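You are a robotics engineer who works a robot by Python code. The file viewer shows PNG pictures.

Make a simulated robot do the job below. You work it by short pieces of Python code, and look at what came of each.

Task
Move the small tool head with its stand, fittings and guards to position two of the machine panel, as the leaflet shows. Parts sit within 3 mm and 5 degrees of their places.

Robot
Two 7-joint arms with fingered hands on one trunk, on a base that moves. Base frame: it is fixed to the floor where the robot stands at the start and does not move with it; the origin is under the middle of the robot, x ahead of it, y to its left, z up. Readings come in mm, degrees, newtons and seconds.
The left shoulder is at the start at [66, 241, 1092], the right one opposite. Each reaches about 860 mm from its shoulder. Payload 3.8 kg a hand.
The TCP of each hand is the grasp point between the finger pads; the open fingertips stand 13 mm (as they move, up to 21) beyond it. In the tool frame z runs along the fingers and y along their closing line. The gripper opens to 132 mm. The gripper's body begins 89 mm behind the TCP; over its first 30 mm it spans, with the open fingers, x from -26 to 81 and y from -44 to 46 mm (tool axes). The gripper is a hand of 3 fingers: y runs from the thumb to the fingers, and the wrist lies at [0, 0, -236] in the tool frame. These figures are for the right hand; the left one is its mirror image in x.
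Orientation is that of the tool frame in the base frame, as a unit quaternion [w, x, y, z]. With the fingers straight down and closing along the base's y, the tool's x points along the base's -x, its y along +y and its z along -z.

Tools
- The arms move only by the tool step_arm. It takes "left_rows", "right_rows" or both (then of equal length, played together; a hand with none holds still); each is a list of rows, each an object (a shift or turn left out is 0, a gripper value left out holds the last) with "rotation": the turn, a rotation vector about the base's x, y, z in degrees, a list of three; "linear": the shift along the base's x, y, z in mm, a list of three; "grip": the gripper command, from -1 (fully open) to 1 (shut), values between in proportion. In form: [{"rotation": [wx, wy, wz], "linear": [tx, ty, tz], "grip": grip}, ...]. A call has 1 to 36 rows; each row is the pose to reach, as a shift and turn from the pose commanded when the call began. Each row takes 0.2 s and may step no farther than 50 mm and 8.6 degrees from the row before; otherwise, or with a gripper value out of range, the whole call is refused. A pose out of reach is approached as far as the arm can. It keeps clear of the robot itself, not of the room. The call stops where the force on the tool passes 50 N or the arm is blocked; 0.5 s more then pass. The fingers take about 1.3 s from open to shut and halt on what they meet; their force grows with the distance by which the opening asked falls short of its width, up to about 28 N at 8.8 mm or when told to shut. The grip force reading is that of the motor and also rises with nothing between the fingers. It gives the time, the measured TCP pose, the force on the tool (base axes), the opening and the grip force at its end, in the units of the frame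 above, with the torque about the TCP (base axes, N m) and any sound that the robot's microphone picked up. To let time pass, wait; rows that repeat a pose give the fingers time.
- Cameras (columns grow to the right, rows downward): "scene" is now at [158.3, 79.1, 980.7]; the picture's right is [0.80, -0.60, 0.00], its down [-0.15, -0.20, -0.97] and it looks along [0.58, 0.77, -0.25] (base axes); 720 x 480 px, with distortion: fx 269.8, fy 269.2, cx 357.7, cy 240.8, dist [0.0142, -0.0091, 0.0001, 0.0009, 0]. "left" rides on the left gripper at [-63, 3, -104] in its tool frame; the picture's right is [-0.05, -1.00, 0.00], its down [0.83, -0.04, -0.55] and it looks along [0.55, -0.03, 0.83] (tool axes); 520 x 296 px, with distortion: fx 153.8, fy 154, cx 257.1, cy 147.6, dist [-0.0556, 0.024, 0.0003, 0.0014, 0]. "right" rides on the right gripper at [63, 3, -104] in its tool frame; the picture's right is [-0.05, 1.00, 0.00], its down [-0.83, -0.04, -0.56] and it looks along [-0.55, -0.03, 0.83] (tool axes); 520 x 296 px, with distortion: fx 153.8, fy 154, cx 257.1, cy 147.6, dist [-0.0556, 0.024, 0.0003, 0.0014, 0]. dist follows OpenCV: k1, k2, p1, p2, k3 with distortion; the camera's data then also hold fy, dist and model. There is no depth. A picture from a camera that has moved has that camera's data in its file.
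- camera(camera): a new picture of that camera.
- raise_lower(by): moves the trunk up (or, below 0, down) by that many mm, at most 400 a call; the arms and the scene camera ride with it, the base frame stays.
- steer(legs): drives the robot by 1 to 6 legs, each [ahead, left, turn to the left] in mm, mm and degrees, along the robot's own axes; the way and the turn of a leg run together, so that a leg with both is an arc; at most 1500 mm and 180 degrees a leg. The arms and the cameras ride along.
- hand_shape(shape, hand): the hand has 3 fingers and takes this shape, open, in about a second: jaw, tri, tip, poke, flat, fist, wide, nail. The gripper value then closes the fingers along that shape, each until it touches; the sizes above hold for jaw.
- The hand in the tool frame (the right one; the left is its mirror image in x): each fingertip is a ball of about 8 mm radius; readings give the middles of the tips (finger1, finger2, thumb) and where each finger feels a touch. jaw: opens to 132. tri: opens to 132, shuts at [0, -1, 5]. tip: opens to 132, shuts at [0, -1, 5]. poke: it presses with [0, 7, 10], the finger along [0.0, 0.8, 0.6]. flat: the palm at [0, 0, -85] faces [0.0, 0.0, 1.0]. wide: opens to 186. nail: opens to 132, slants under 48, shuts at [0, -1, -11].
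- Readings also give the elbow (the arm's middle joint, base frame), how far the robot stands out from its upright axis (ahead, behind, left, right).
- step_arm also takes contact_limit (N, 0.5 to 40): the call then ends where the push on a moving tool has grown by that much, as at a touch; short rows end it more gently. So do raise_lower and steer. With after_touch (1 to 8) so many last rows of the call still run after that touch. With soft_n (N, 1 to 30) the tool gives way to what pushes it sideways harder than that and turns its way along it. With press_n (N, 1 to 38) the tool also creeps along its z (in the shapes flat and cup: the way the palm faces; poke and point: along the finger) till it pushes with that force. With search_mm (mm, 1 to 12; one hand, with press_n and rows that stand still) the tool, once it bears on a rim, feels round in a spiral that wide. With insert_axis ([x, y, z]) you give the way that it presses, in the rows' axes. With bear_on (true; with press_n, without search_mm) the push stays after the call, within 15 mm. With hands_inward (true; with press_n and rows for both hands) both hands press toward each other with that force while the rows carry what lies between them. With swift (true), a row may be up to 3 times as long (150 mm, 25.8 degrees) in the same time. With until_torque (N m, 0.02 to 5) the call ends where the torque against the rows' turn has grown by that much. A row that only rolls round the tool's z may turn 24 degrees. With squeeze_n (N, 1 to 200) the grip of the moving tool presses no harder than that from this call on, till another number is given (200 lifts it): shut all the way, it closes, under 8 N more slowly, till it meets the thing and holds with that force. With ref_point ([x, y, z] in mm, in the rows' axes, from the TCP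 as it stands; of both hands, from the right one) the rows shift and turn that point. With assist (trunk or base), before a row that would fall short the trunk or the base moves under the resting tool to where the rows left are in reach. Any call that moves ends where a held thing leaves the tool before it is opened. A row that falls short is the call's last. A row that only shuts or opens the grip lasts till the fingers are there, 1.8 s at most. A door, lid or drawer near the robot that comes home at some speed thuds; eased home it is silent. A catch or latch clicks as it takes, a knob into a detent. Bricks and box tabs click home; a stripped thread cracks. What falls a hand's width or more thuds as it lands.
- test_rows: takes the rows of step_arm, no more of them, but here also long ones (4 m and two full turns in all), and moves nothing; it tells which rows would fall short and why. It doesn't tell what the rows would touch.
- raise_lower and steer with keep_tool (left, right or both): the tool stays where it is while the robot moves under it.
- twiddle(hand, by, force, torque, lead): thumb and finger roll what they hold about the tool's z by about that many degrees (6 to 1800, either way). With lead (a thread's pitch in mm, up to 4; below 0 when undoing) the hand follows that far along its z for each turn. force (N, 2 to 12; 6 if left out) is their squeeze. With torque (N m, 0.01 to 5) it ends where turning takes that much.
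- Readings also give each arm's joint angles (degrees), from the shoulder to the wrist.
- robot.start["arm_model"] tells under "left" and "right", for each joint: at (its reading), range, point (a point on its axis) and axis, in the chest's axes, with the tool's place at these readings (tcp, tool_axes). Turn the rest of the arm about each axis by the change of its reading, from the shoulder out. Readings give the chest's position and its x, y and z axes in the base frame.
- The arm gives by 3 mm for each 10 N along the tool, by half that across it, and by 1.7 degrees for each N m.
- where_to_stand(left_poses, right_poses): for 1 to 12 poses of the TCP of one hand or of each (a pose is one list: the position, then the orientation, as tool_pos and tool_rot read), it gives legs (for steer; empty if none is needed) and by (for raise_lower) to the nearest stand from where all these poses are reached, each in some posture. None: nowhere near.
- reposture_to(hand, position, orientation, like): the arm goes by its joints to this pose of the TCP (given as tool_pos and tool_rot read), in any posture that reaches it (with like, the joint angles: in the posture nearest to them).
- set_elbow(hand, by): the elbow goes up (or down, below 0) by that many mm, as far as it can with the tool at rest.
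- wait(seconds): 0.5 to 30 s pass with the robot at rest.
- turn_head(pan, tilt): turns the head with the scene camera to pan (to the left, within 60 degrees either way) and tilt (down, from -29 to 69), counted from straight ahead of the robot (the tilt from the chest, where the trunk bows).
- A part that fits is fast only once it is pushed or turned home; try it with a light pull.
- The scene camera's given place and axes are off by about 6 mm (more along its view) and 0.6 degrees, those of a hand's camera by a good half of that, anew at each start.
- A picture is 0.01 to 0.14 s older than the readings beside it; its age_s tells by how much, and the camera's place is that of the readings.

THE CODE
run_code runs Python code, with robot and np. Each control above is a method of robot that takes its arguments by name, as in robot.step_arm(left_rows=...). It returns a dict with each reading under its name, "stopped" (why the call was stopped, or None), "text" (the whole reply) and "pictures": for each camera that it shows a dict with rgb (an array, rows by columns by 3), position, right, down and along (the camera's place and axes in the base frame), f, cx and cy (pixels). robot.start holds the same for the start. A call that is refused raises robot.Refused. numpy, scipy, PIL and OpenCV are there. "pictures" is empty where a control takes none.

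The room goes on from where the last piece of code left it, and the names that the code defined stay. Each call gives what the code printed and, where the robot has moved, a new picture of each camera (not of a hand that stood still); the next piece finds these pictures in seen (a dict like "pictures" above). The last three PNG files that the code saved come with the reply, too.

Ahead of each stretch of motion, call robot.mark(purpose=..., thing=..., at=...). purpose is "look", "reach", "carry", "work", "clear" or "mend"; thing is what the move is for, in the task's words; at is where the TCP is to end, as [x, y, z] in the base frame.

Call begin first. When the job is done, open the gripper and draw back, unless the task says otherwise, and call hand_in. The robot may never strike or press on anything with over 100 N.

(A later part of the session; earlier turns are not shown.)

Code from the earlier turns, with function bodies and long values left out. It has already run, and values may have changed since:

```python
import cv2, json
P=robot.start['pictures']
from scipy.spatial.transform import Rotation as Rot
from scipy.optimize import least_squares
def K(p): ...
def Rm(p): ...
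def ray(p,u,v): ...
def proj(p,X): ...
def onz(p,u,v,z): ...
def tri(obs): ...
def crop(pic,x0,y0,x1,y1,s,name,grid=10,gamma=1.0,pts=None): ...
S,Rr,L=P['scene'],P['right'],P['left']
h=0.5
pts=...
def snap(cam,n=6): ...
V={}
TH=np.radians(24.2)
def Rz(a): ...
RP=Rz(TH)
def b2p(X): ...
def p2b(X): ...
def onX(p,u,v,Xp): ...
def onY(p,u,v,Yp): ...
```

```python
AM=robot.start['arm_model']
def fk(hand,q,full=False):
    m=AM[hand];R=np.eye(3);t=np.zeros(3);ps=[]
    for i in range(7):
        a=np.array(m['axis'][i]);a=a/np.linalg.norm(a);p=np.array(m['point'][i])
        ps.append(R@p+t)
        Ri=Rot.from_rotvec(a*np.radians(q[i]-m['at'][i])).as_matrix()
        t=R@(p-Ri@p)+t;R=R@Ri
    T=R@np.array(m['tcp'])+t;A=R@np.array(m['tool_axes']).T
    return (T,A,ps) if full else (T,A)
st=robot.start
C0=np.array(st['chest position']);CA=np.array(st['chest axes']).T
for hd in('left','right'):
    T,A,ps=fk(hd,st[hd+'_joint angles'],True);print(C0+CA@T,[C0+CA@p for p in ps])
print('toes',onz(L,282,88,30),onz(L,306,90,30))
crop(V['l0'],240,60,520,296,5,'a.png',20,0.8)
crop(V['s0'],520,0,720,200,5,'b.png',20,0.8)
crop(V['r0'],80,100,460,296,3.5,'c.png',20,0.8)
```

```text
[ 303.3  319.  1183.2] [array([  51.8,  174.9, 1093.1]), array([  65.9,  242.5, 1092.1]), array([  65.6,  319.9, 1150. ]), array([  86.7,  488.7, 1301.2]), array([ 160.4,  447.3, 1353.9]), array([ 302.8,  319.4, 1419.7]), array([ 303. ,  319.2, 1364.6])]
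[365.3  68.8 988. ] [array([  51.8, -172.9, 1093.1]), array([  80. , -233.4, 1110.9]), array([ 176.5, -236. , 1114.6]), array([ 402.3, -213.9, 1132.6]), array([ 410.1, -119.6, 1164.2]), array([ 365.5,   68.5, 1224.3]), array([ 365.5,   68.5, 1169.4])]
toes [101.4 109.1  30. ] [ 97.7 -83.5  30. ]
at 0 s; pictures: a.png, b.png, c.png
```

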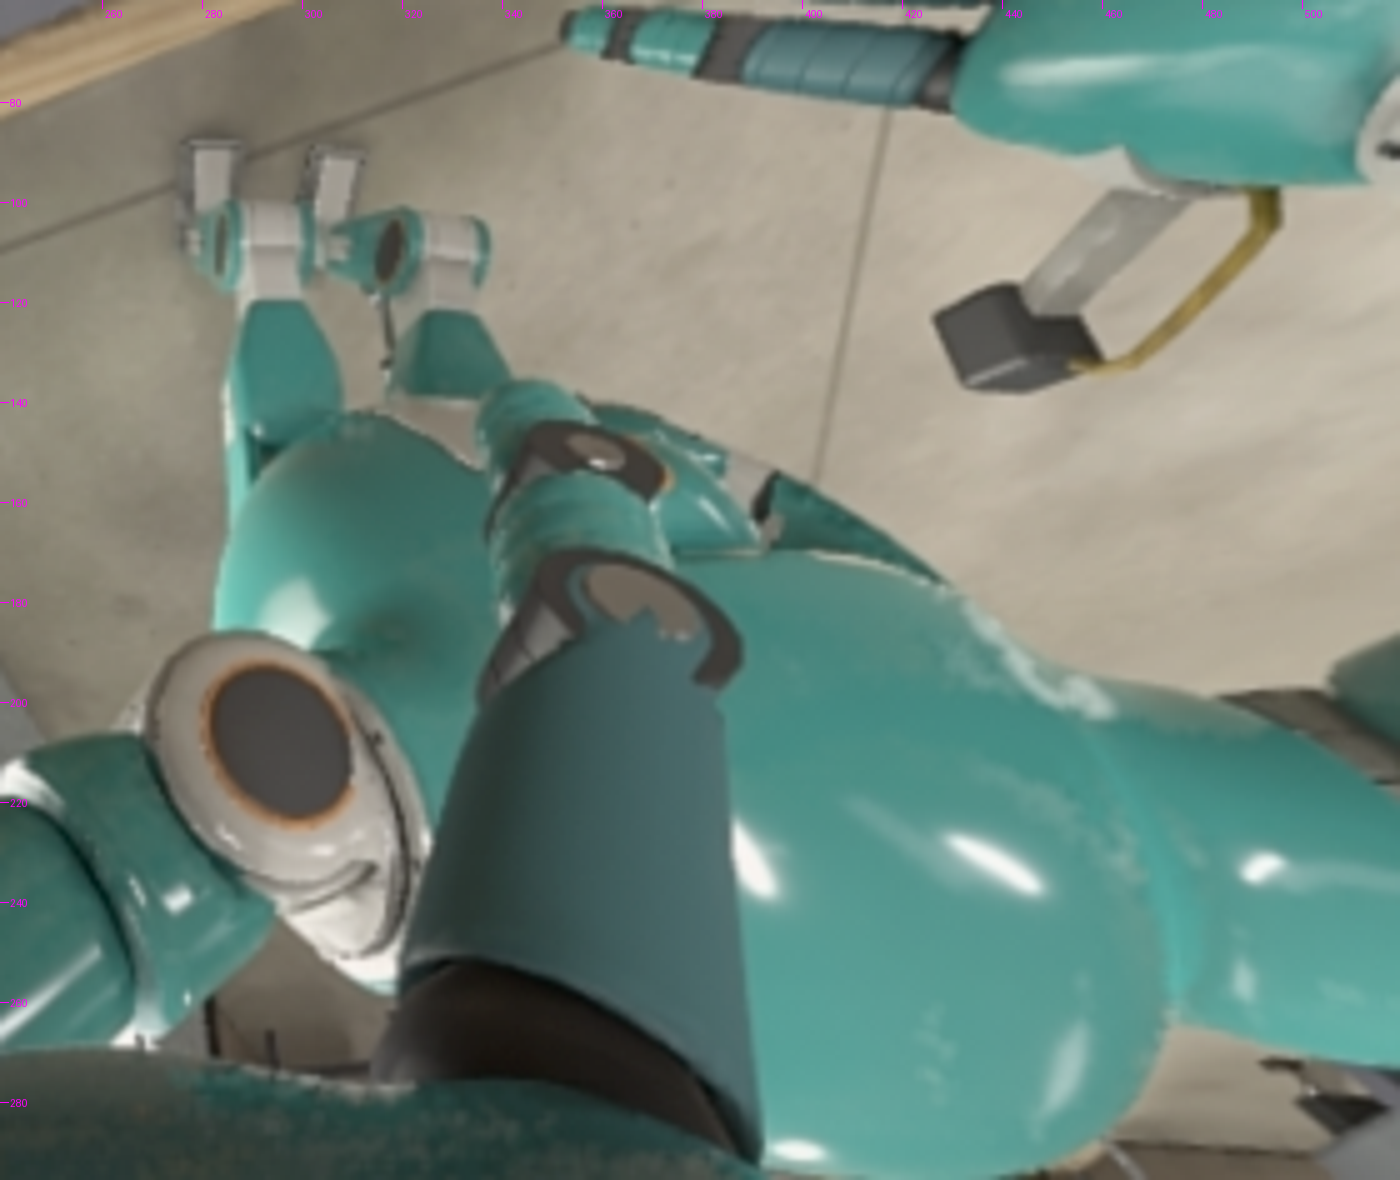

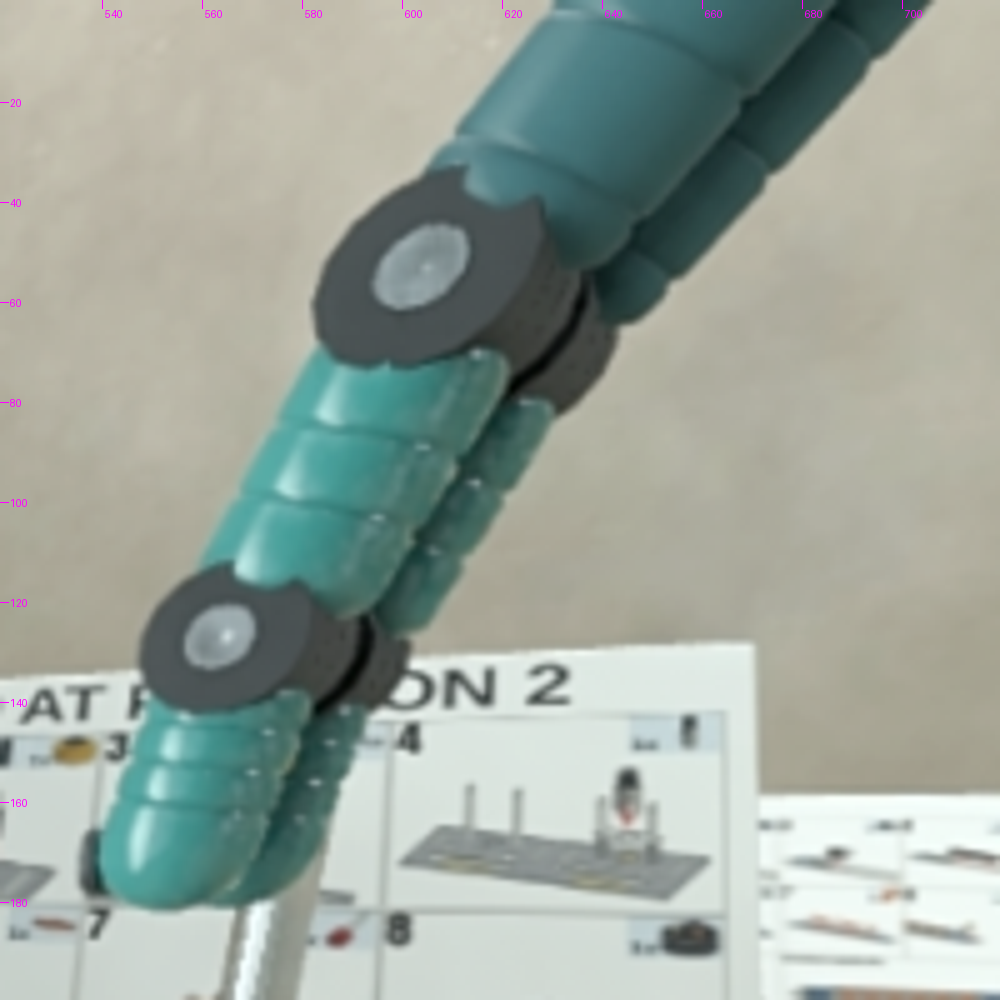

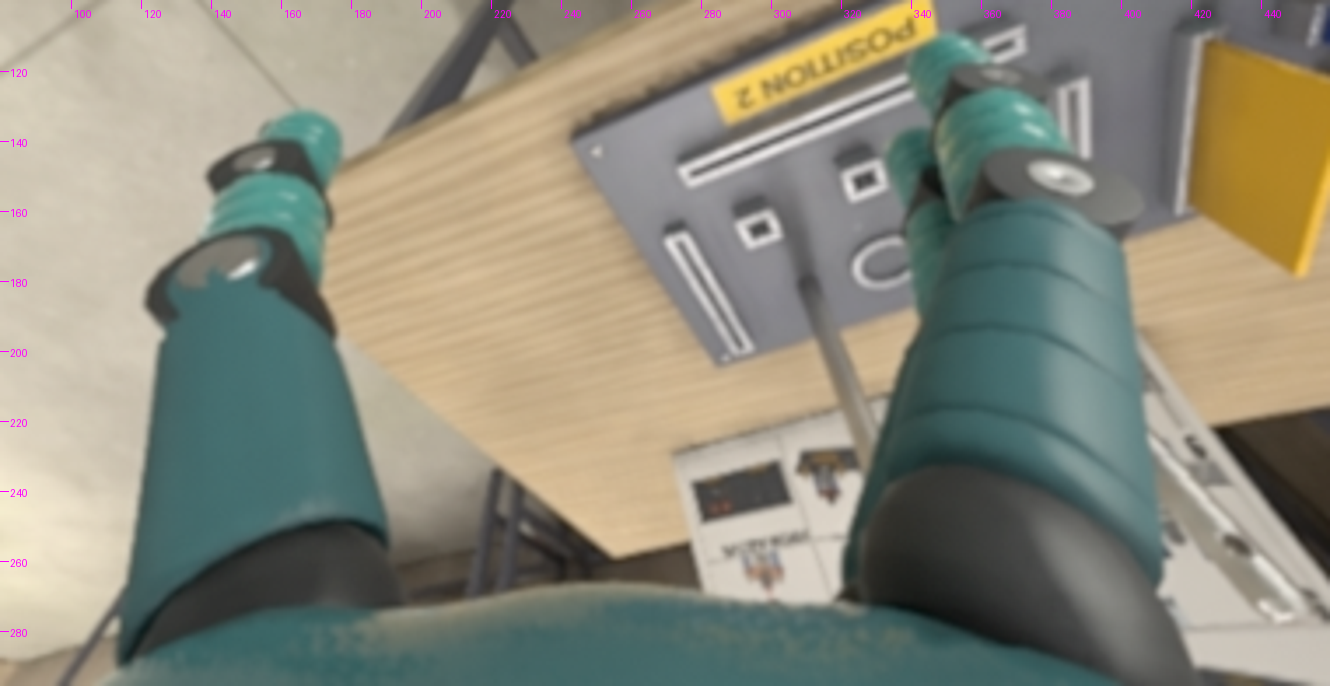

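```python
S=V['s0']
for nm,(u,v) in dict(captop=(337,133.3),capfit=(340,125),capbot=(337,149.5),capL=(321.5,140),capR=(351.7,140),neckL=(325.3,154),neckR=(348.2,154),postRtop=(363.2,145),postLtop=(312.7,147.8),postRl=(359.3,151),postRr=(367.2,151),orT=(363,159.8),orB=(363,167.2),blueRl=(356,190),blueRr=(370,190),bodyL=(323.3,174),bodyR=(350.9,174),greyT=(363,214.5),greyB=(363,221.5),blackB=(362.7,259.3),blueLl=(307,180),blueLr=(320,172)).items():
    print(nm,onX(S,u,v,616))
def ik(hand,Tc,Ac,q0,w=0.0):
    m=AM[hand];lo=np.array(m['range'])[:,0];hi=np.array(m['range'])[:,1]
    def f(q):
        T,A=fk(hand,q)
        mg=np.minimum(q-lo,hi-q)
        return np.r_[T-Tc,np.degrees(Rot.from_matrix(A@Ac.T).as_rotvec())*3,0.08*np.maximum(0,25-mg),w*(q-q0)]
    r=least_squares(f,np.clip(q0,lo+.1,hi-.1),bounds=(lo,hi),max_nfev=60)
    return r.x,np.linalg.norm(r.fun[:6]),np.min(np.minimum(r.x-lo,hi-r.x))
def ori(hand,tilt,yaw=0,cam='near',roll=0):
    # panel-frame orientation; tilt from straight down toward +X, then yaw about Z
    A=np.diag([-1.,1,-1])
    flip=(hand=='right')!=(cam=='near')
    A=A@Rz(np.radians(roll+(180 if flip else 0)))
    return Rz(np.radians(yaw))@Rot.from_rotvec([0,-np.radians(tilt),0]).as_matrix()@A
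seeds={'right':[np.array(AM['right']['at']),np.array([60,60,0,80,0,-60,0.]),np.array([60,90,-30,90,60,-80,-90.]),np.array([60,90,30,90,-60,80,90.]),np.array([40,40,0,80,90,-60,90.])]}
seeds['left']=[np.array(AM['left']['at'])]+seeds['right'][1:]+[np.array([60,90,30,90,-60,80,-60.])]
def best(hand,Tp,Ap,stand,dz=0):
    c=np.array([stand[0]+33.5,stand[1],1101.2+dz])
    Tc=CA.T@(np.array(Tp)-c);Ac=CA.T@Ap
    rs=[ik(hand,Tc,Ac,s) for s in seeds[hand]]
    rs.sort(key=lambda r:(r[1]>3)*r[1]-r[2]*(r[1]<=3))
    return rs[0]
import time;t0=time.time()
for stand in [(170,140),(200,240)]:
  for nm,T,A in [('top1',[616,288,1060],ori('right',0)),('top2',[616,-12,1060],ori('right',0)),('t30 1L',[616,344,1070],ori('right',30)),('t30 1L low',[616,344,865],ori('right',30)),('t30 2R',[616,-68,1070],ori('right',30)),('hor1',[616,344,1000],ori('right',80,0,'far')),('hor2',[616,-68,1000],ori('right',80,0,'far')),('park',[520,-260,830],ori('right',0)),('park30',[520,-260,830],ori('right',30))]:
    q,e,mg=best('right',T,A,stand,0);print(stand,nm,q,round(e,1),round(mg))
print(time.time()-t0)
```

```text
captop [ 616.   291.7 1045.7]
capfit [ 616.   285.  1059.2]
capbot [ 616.   292.3 1018. ]
capL [ 616.   326.5 1036. ]
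capR [ 616.   261.  1032.8]
neckL [ 616.   318.7 1010.8]
neckR [ 616.   268.5 1009.4]
postRtop [ 616.   238.  1023.5]
postLtop [ 616.   347.9 1023. ]
postRl [ 616.   245.7 1013.8]
postRr [ 616.   230.1 1013.3]
orT [616.  238.3 998.9]
orB [616.  238.2 986.3]
blueRl [616.  252.4 946. ]
blueRr [616.  223.8 946.9]
bodyL [616.  324.8 974.1]
bodyR [616.  263.1 974.5]
greyT [616.  237.7 901.7]
greyB [616.  237.6 888.5]
blackB [616.  237.8 814.2]
blueLl [616.  365.5 962.1]
blueLr [616.  332.5 977.8]
(170, 140) top1 [145.8  18.6 -88.2  63.7 123.6 -90.8 -15.5] 0.0 24
(170, 140) top2 [142.6  70.  -93.  107.1 120.6 -90.  -25.5] 0.0 25
(170, 140) t30 1L [146.3  11.6 -78.8  75.7  89.9 -91.1   5.5] 0.0 24
(170, 140) t30 1L low [123.3   4.1 -86.2  82.6  67.1 -85.6  17.9] 0.0 27
(170, 140) t30 2R [-21.2 130.3  74.9 125.9 -81.6  76.4 161.3] 0.1 11
(170, 140) hor1 [ 151.4   -6.4 -105.3   94.7   54.7  -99.8 -131.5] 0.0 15
(170, 140) hor2 [  8.6 -23.  -14.1 144.  -33.3 -36.1  88.4] 65.9 0
(170, 140) park [-30.4 108.6  37.9 123.4 -85.2  66.5 128.2] 0.0 21
(170, 140) park30 [-42.1  85.9  42.9 142.3  53.3 -51.4 -37.6] 0.0 2
(200, 240) top1 [141.4  38.4 -82.5  92.  120.  -90.   -6.4] 0.0 25
(200, 240) top2 [146.2  87.8 -98.2 115.3 119.6 -93.3 -34.8] 0.0 22
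(200, 240) t30 1L [145.8  29.4 -78.9 103.6  93.1 -90.7  15.7] 0.0 24
(200, 240) t30 1L low [120.5  19.6 -87.2 110.   64.7 -90.   28.9] 0.0 25
(200, 240) t30 2R [-35.4 109.8  90.  130.1 -82.8  82.9 146.2] 0.0 14
(200, 240) hor1 [ 157.8    1.3 -108.9  119.9   59.8 -103.  -114.2] 0.0 12
(200, 240) hor2 [-25.1  69.4  30.3 144.   -8.8 -18.9 172. ] 63.5 0
(200, 240) park [-14.2  81.6  35.1 116.8 -95.1  90.  108.1] 0.0 25
(200, 240) park30 [ -41.5   66.8   48.9  130.9 -108.4   52.8  105.8] 0.0 13
19.45081663131714
at 0 s; pictures: none, as the robot has not moved
```

```python
def fkJ(hand,q):
    m=AM[hand];R=np.eye(3);t=np.zeros(3);ps=[];ax=[]
    for i in range(7):
        a=np.array(m['axis'][i]);a=a/np.linalg.norm(a);p=np.array(m['point'][i])
        ps.append(R@p+t);ax.append(R@a)
        Ri=cv2.Rodrigues(a*np.radians(q[i]-m['at'][i]))[0]
        t=R@(p-Ri@p)+t;R=R@Ri
    T=R@np.array(m['tcp'])+t;A=R@np.array(m['tool_axes']).T
    J=np.array([np.r_[np.cross(ax[i],T-ps[i])*np.pi/180,3*ax[i]] for i in range(7)]).T
    return T,A,J,ps
def ik(hand,Tc,Ac,q0):
    m=AM[hand];lo=np.array(m['range'])[:,0];hi=np.array(m['range'])[:,1];q=np.array(q0,float)
    for it in range(60):
        T,A,J,ps=fkJ(hand,q)
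        e=np.r_[Tc-T,3*np.degrees(Rot.from_matrix(Ac@A.T).as_rotvec())]
        Jp=J.T@np.linalg.inv(J@J.T+0.05*np.eye(6))
        g=0.3*(np.maximum(0,35-(q-lo))-np.maximum(0,35-(hi-q)))
        dq=Jp@e+(np.eye(7)-Jp@J)@g*(it<50)
        dq*=min(1,15/max(1e-9,np.abs(dq).max()));q=np.clip(q+dq,lo,hi)
    return q,np.linalg.norm(e),np.min(np.minimum(q-lo,hi-q)),ps
tests=[('cap1',[616,288,1070],ori('right',0,90)),('blue1L hi',[616,343,1115],ori('right',0,90)),('blue2R hi',[616,-67,1115],ori('right',0,90)),('grey1',[616,288,895],ori('right',0,60)),('park',[600,-260,815],ori('right',0,90)),('blk1L',[616,343,872],ori('right',30)),('blk1Lhi',[616,343,1095],ori('right',30)),('blk2Rhi',[616,-67,1095],ori('right',30)),('blk2R',[616,-67,872],ori('right',30)),('fit2R',[540,-81,845],ori('right',20)),('guard2R',[580,-112,875],ori('right',30)),('front2',[485,-12,855],ori('right',0,90)),('front1',[485,288,855],ori('right',0,90))]
for stand in [(120,140),(160,140),(160,200)]:
  for dz in (0,80):
    c=np.array([stand[0]+33.5,stand[1],1101.2+dz]);out=[]
    for nm,T,A in tests:
        q,e,mg,ps=ik('right',CA.T@(np.array(T)-c),CA.T@A,AM['right']['at'])
        out.append(f"{nm}:{mg:.0f}/{q[3]:.0f}"+('!' if e>3 else ''))
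    print(stand,dz,' '.join(out))
```

```text
(120, 140) 0 cap1:20/45 blue1L hi:0/2! blue2R hi:16/90 grey1:33/61 park:24/101 blk1L:28/74 blk1Lhi:23/64 blk2Rhi:22/122 blk2R:11/133 fit2R:3/141 guard2R:4/140 front2:10/134 front1:35/91
(120, 140) 80 cap1:29/56 blue1L hi:13/15 blue2R hi:26/100 grey1:33/59 park:24/97 blk1L:24/70 blk1Lhi:30/71 blk2Rhi:14/130 blk2R:15/129 fit2R:8/136 guard2R:7/137 front2:13/131 front1:35/88
(160, 140) 0 cap1:22/59 blue1L hi:8/19 blue2R hi:15/100 grey1:34/72 park:27/110 blk1L:28/81 blk1Lhi:22/72 blk2Rhi:14/130 blk2R:3/141 fit2R:0/144! guard2R:0/144! front2:2/142 front1:35/97
(160, 140) 80 cap1:30/68 blue1L hi:22/44 blue2R hi:25/109 grey1:34/71 park:28/106 blk1L:24/78 blk1Lhi:28/79 blk2Rhi:7/137 blk2R:7/137 fit2R:0/144 guard2R:0/144 front2:6/138 front1:34/94
(160, 200) 0 cap1:24/74 blue1L hi:17/53 blue2R hi:12/100 grey1:34/86 park:16/103 blk1L:35/96 blk1Lhi:23/87 blk2Rhi:15/129 blk2R:3/141 fit2R:0/144! guard2R:0/144! front2:0/144 front1:34/110
(160, 200) 80 cap1:32/82 blue1L hi:26/65 blue2R hi:22/109 grey1:35/85 park:16/99 blk1L:34/93 blk1Lhi:29/94 blk2Rhi:8/136 blk2R:7/137 fit2R:1/143 guard2R:2/142 front2:3/141 front1:35/107
at 0 s; pictures: none, as the robot has not moved
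```

```python
crop(V['s0'],0,240,400,480,3.5,'a.png',20,0.6)
for uv in [(300,350),(200,425),(140,470)]: print(b2p(onz(S,*uv,0)))
for uv in [(180,115),(215,165),(245,205)]: print(b2p(onz(L,*uv,0)))
```

```text
[1174.4  927.1    0. ]
[624.7 968.9   0. ]
[423.5 983.1  -0. ]
[240.1 966.5  -0. ]
[-381.6  961.9    0. ]
[-1144.2   939.2     0. ]
at 0 s; pictures: a.png
```

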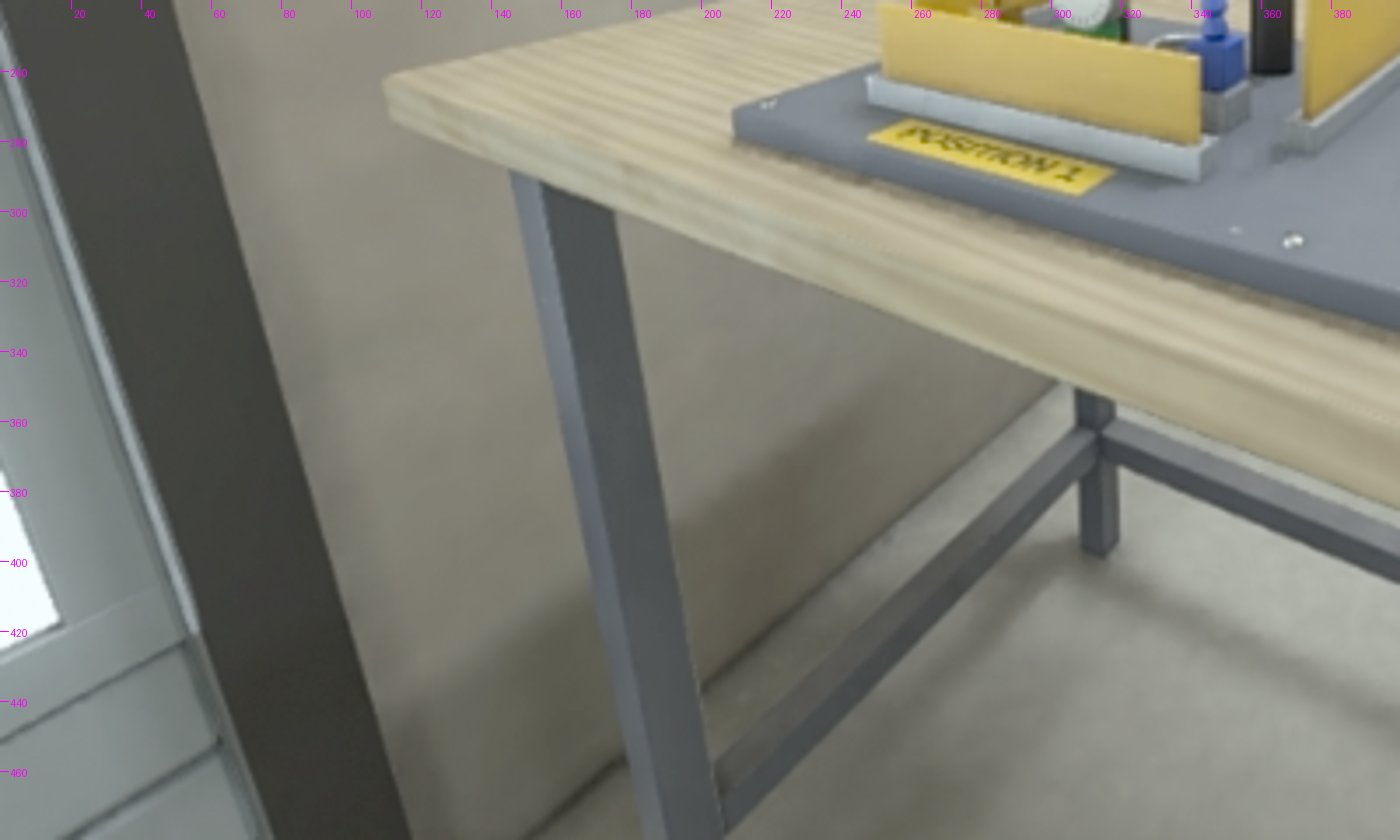

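```python
ST={}
LOG=[]
def upd(r):
    for k,v in r.items():
        if k not in('pictures','text','arm_model'): ST[k]=v
    LOG.append({k:v for k,v in r.items() if k not in('pictures','arm_model')})
    return r
upd(robot.start)
def q2R(q): return Rot.from_quat([q[1],q[2],q[3],q[0]]).as_matrix()
def R2q(A):
    q=Rot.from_matrix(A).as_quat();return [float(q[3]),float(q[0]),float(q[1]),float(q[2])]
def snap(cam,n=5):
    rs=[robot.camera(camera=cam) for i in range(n)]
    p=dict(rs[-1]['pictures'][cam]); p['rgb']=np.clip(np.mean([q['pictures'][cam]['rgb'].astype(float) for q in rs],0)+.5,0,255).astype(np.uint8)
    upd(rs[-1]); p['st']=dict(ST); p['cam']=cam
    return p
for k,c in (('s0','scene'),('l0','left'),('r0','right')): V[k]['st']=dict(ST);V[k]['cam']=c
robot.mark(purpose='reach',thing='tool head at position one',at=[365,67,1066])
r=upd(robot.raise_lower(by=80));print(r['text'])
V['s1']=snap('scene');V['r1']=snap('right');V['l1']=snap('left')
print(robot.camera(camera='scene')['text'])
```

```text
time: 2.1
left_tool_pos: [303.7, 318.1, 1261.3]
left_tool_rot: [0.0, -0.001, 1.0, 0.0]
left_ft_force: [-0.2, -0.5, 0.0]
left_ft_torque: [0.0, 0.02, 0.0]
left_grip_width: 132.1
left_gripper_force: 0.0
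left_shape: jaw
left_fingertips: [[-12.2, 74.1, 5.3], [11.7, 74.4, 5.5], [0.4, -75.5, 4.3]]
left_joint angles: [7.8, 139.1, 26.0, 100.5, -36.6, 98.4, -60.9]
left_elbow: [39.8, 445.7, 1433.0]
right_tool_pos: [365.4, 67.8, 1067.5]
right_tool_rot: [0.0, 0.0, 1.0, -0.002]
right_ft_force: [-0.2, 0.2, 0.1]
right_ft_torque: [0.03, -0.01, -0.01]
right_grip_width: 132.1
right_gripper_force: 0.0
right_shape: jaw
right_fingertips: [[12.4, 73.8, 5.0], [-12.1, 73.9, 4.3], [0.0, -74.3, 4.5]]
right_joint angles: [97.2, 20.9, -55.0, 93.8, 91.7, -108.0, 2.8]
right_elbow: [349.2, -216.1, 1209.0]
trunk travel left (down, up): [-480.0, 2.0]
robot x, y, heading: [0.5, -2.6, 0.1]
stands out: [424.0, 280.0, 523.0, 307.0]
chest position: [-16.8, 1.1, 1181.3]
chest axes: [[0.9915, 0.0, -0.1303], [0.0, 1.0, -0.0001], [0.1303, 0.0001, 0.9915]]
head pan, tilt: [45.9, 14.6]
taken
at 2 s; pictures: scene, right, left
```

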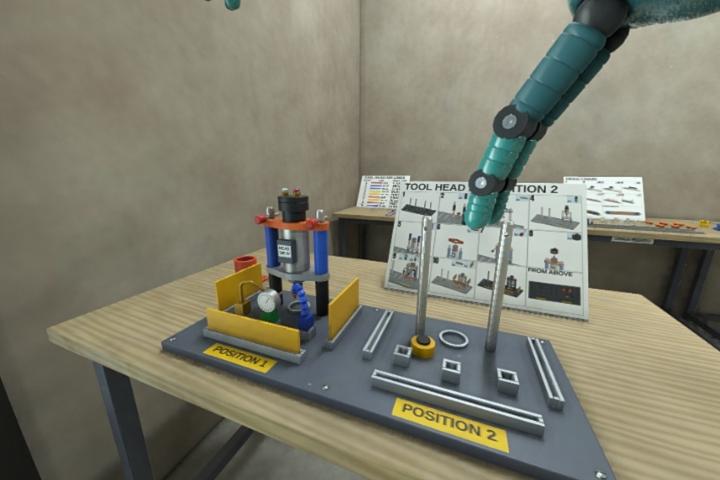

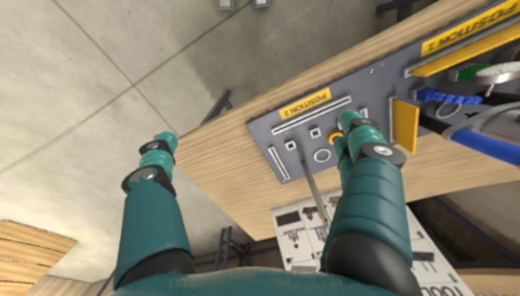

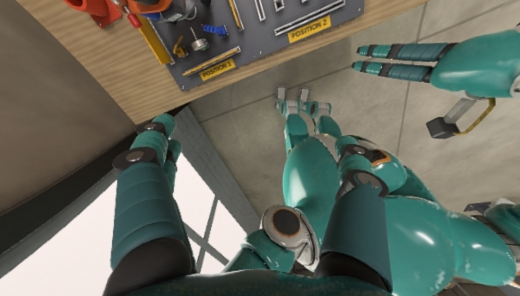

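```python
print({k:v for k,v in V['s1'].items() if k not in('rgb','st')})
CA=np.array(ST['chest axes']).T
for stand in [(150,160),(170,160),(190,160),(170,140)]:
    c=np.array([stand[0]-17.3,stand[1],1181.3]);out=[]
    for nm,T,A in tests:
        q,e,mg,ps=ik('right',CA.T@(np.array(T)-c),CA.T@A,ST['right_joint angles'])
        out.append(f"{nm}:{mg:.0f}/{q[3]:.0f}"+('!' if e>3 else ''))
    print(stand,' '.join(out))
crop(V['s1'],195,180,375,370,6,'a.png',10,0.75)
crop(V['s1'],380,175,600,325,6.5,'b.png',0,1.1)
crop(V['l1'],40,0,380,130,4.4,'c.png',20,0.8)
```

```text
{'position': array([ 177.3,   71.2, 1089.2]), 'right': array([ 0.7, -0.7, -0. ]), 'down': array([-0.2, -0.2, -1. ]), 'along': array([ 0.7,  0.7, -0.3]), 'f': 269.8, 'cx': 357.7, 'cy': 240.8, 'fy': 269.2, 'dist': array([ 0., -0.,  0.,  0.,  0.]), 'model': 'radial', 'age_s': 0.04, 'cam': 'scene'}
(150, 160) cap1:30/54 blue1L hi:9/11 blue2R hi:28/94 grey1:29/56 park:18/89 blk1L:22/70 blk1Lhi:33/72 blk2Rhi:19/125 blk2R:20/124 fit2R:13/131 guard2R:13/131 front2:18/126 front1:33/87
(170, 160) cap1:31/61 blue1L hi:22/33 blue2R hi:28/99 grey1:31/63 park:20/94 blk1L:22/74 blk1Lhi:33/76 blk2Rhi:15/129 blk2R:16/128 fit2R:9/135 guard2R:9/135 front2:14/130 front1:33/91
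(190, 160) cap1:32/67 blue1L hi:26/44 blue2R hi:28/104 grey1:33/69 park:22/99 blk1L:23/78 blk1Lhi:34/80 blk2Rhi:11/133 blk2R:12/132 fit2R:6/138 guard2R:5/139 front2:10/134 front1:32/94
(170, 140) cap1:30/55 blue1L hi:9/11 blue2R hi:29/99 grey1:27/57 park:24/96 blk1L:19/68 blk1Lhi:29/71 blk2Rhi:15/129 blk2R:16/128 fit2R:9/135 guard2R:9/135 front2:15/129 front1:29/86
at 2 s; pictures: a.png, b.png, c.png
```

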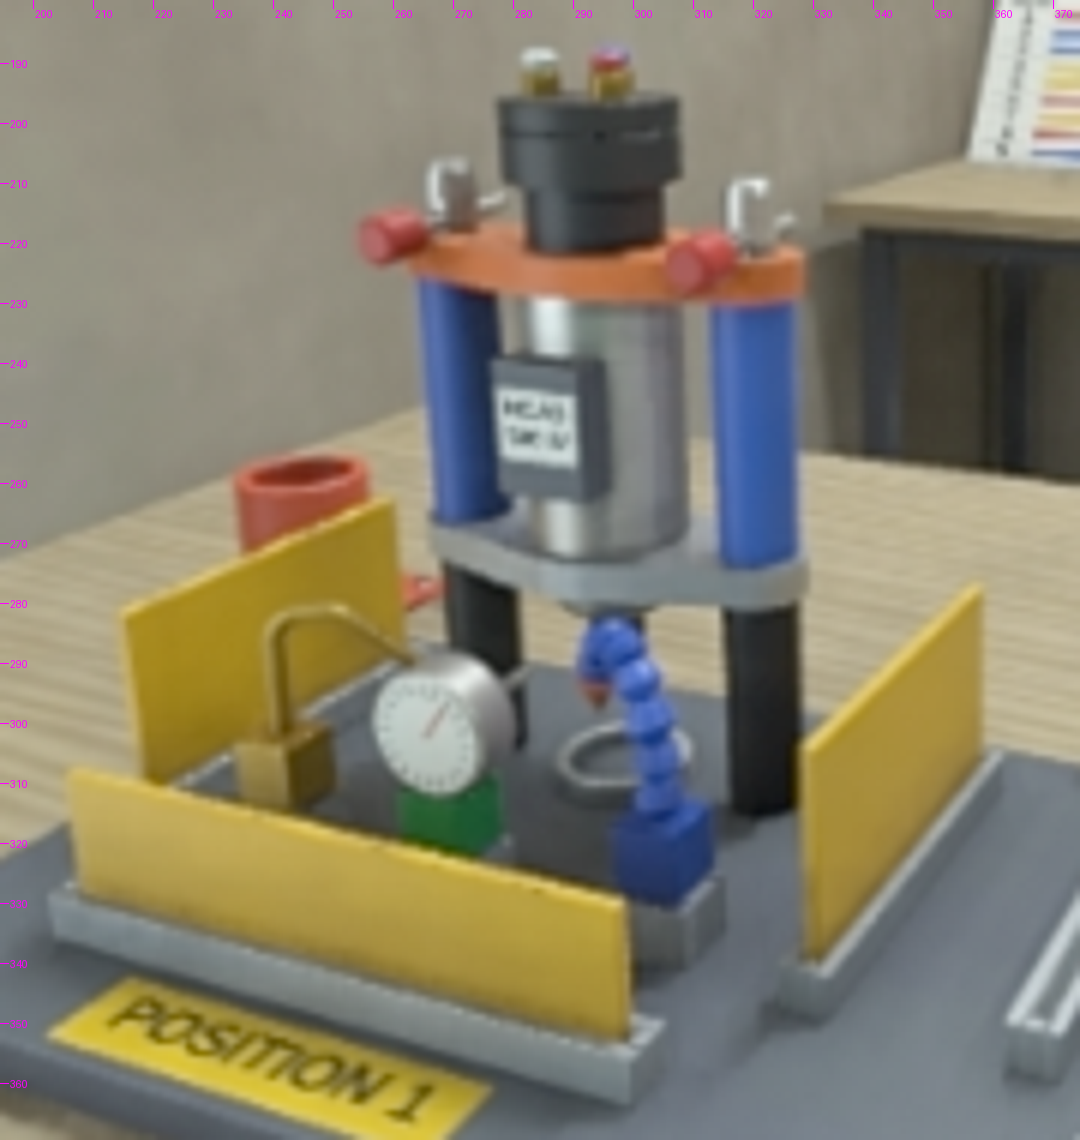

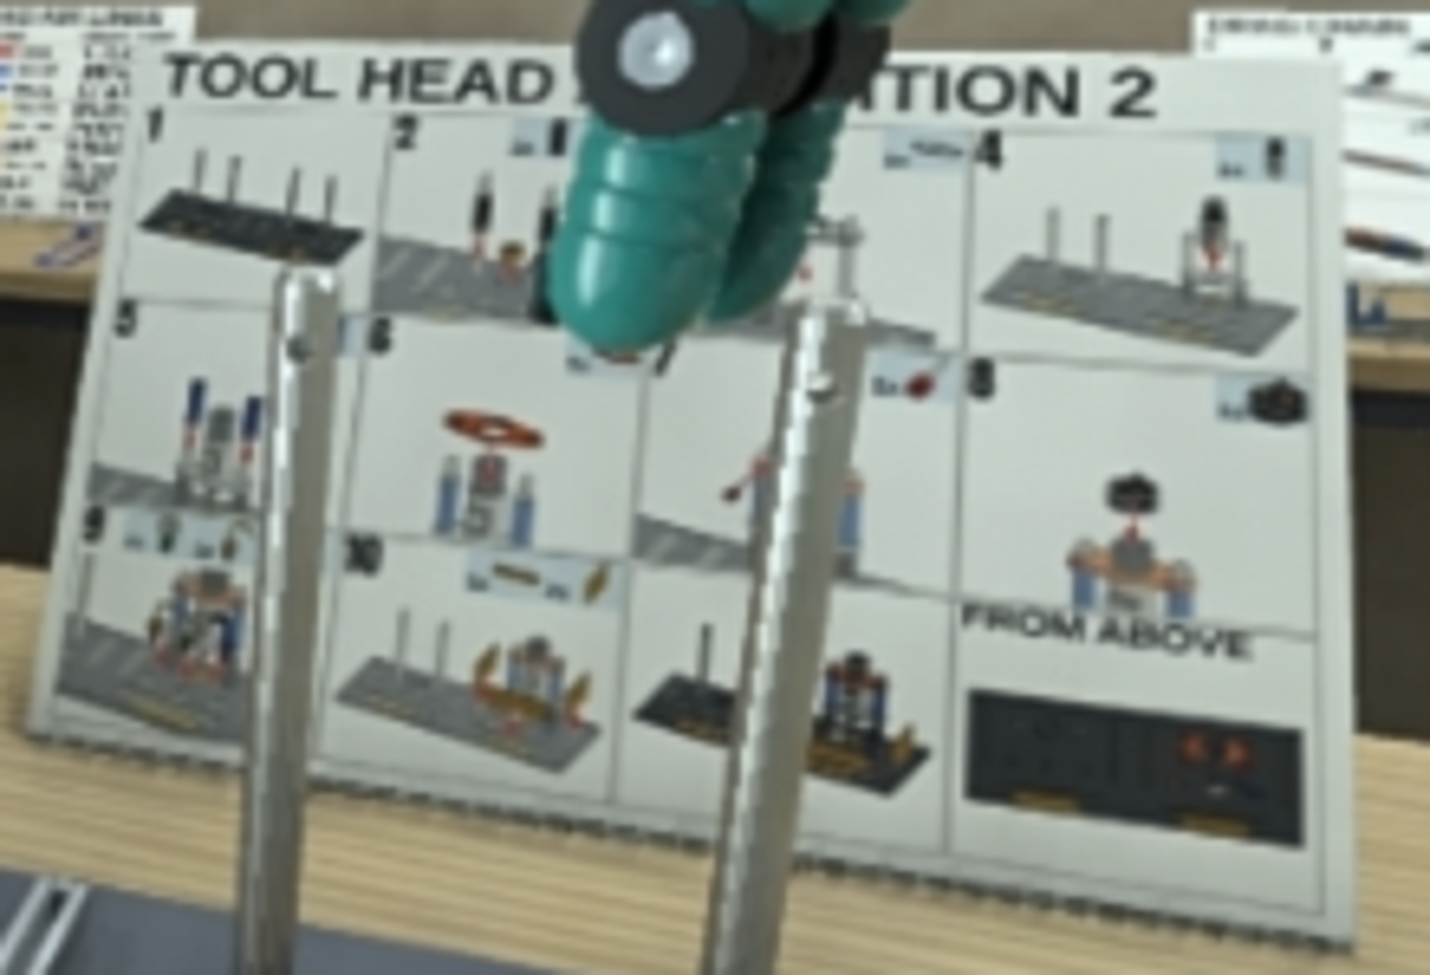

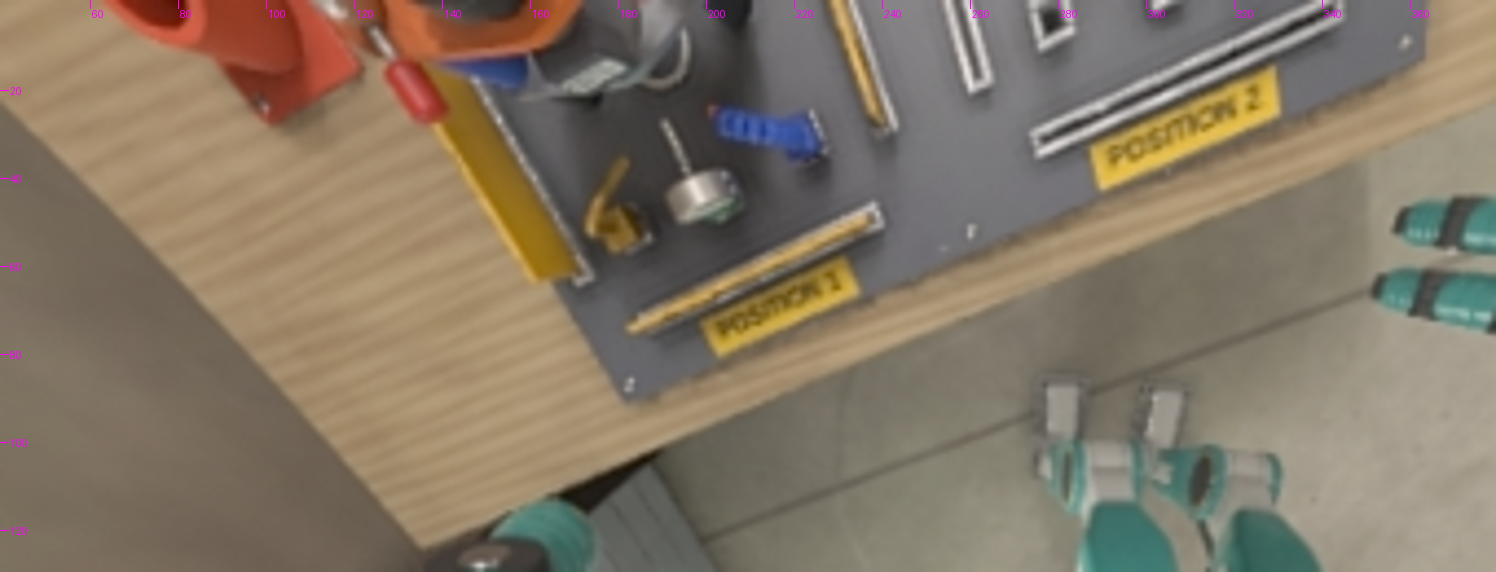

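```python
robot.mark(purpose='reach',thing='tool head at position one',at=[float(x) for x in p2b([535,227,1067])])
r=upd(robot.steer(legs=[[134,196,24.1]]));print(r['text'])
```

```text
time: 4.9
left_tool_pos: [238.0, 630.9, 1261.7]
left_tool_rot: [0.001, -0.208, 0.978, 0.0]
left_ft_force: [-1.1, -0.8, -0.9]
left_ft_torque: [-0.01, 0.01, -0.02]
left_grip_width: 132.1
left_gripper_force: 0.0
left_shape: jaw
left_fingertips: [[-12.2, 74.1, 5.3], [11.7, 74.4, 5.5], [0.4, -75.5, 4.3]]
left_joint angles: [7.9, 139.1, 26.0, 100.5, -36.6, 98.5, -60.9]
left_elbow: [-55.4, 639.7, 1432.4]
right_tool_pos: [396.4, 427.9, 1067.6]
right_tool_rot: [0.002, -0.207, 0.978, -0.002]
right_ft_force: [0.1, 0.2, 0.5]
right_ft_torque: [-0.02, 0.0, 0.0]
right_grip_width: 132.1
right_gripper_force: 0.0
right_shape: jaw
right_fingertips: [[12.4, 73.8, 5.0], [-12.1, 73.9, 4.3], [0.0, -74.3, 4.5]]
right_joint angles: [97.3, 20.9, -55.0, 93.8, 91.7, -108.0, 2.8]
right_elbow: [495.1, 159.2, 1211.1]
trunk travel left (down, up): [-480.0, 2.0]
robot x, y, heading: [88.7, 218.8, 23.5]
stands out: [424.0, 280.0, 524.0, 307.0]
chest position: [74.5, 210.0, 1182.7]
chest axes: [[0.907, 0.4004, -0.1303], [-0.4039, 0.9148, -0.0004], [0.1191, 0.053, 0.9915]]
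head pan, tilt: [45.8, 14.6]
at 5 s; pictures: scene, right, left
```

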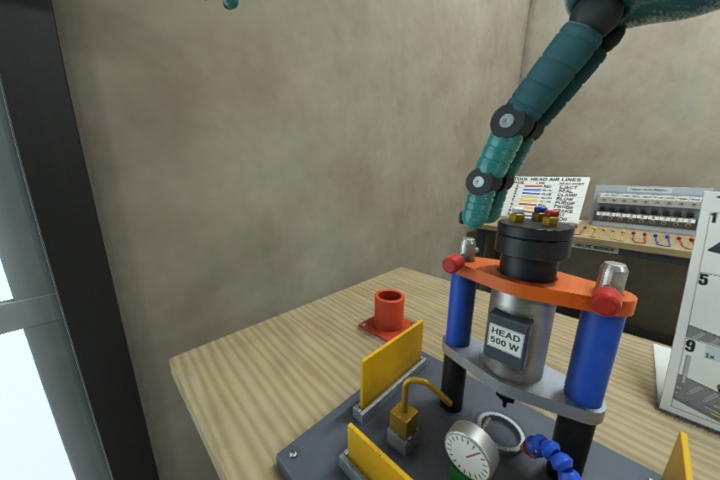

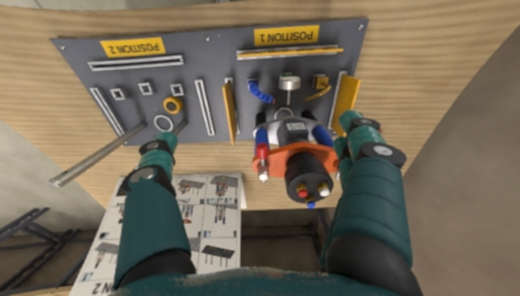

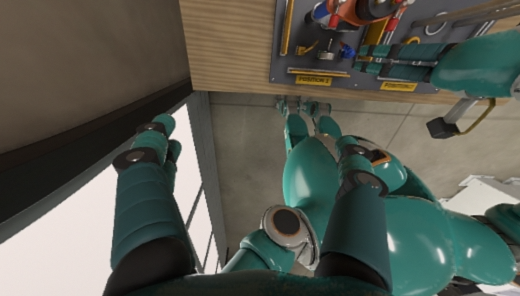

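```python
V['s2']=snap('scene');V['r2']=snap('right');V['l2']=snap('left')
robot.mark(purpose='look',thing='machine panel and leaflet',at=ST['right_tool_pos'])
r=upd(robot.turn_head(pan=0,tilt=20));print(r['text'][-300:])
V['s3']=snap('scene',8)
print(b2p(V['s3']['position']),b2p(V['s3']['along']*100),b2p(V['s2']['position']),b2p(V['s2']['along']*100))
crop(V['s3'],0,0,720,480,2,'a.png',40,0.85)
crop(V['s2'],330,190,720,480,3.8,'b.png',20,0.75)
crop(V['r2'],40,10,400,220,4,'c.png',20,0.8)
```

```text
[495.1, 159.2, 1211.1]
trunk travel left (down, up): [-480.0, 2.0]
robot x, y, heading: [88.7, 218.9, 23.5]
stands out: [423.0, 280.0, 523.0, 307.0]
chest position: [74.4, 209.7, 1182.7]
chest axes: [[0.907, 0.4005, -0.13], [-0.404, 0.9148, 0.0], [0.1189, 0.0525, 0.9915]]
head pan, tilt: [0.0, 20.0]
[ 376.9  160.5 1080. ] [ 94.   -0.5 -34.2] [ 348.   231.9 1089.2] [ 67.9  68.9 -25.3]
at 6 s; pictures: scene, a.png, b.png, c.png
```

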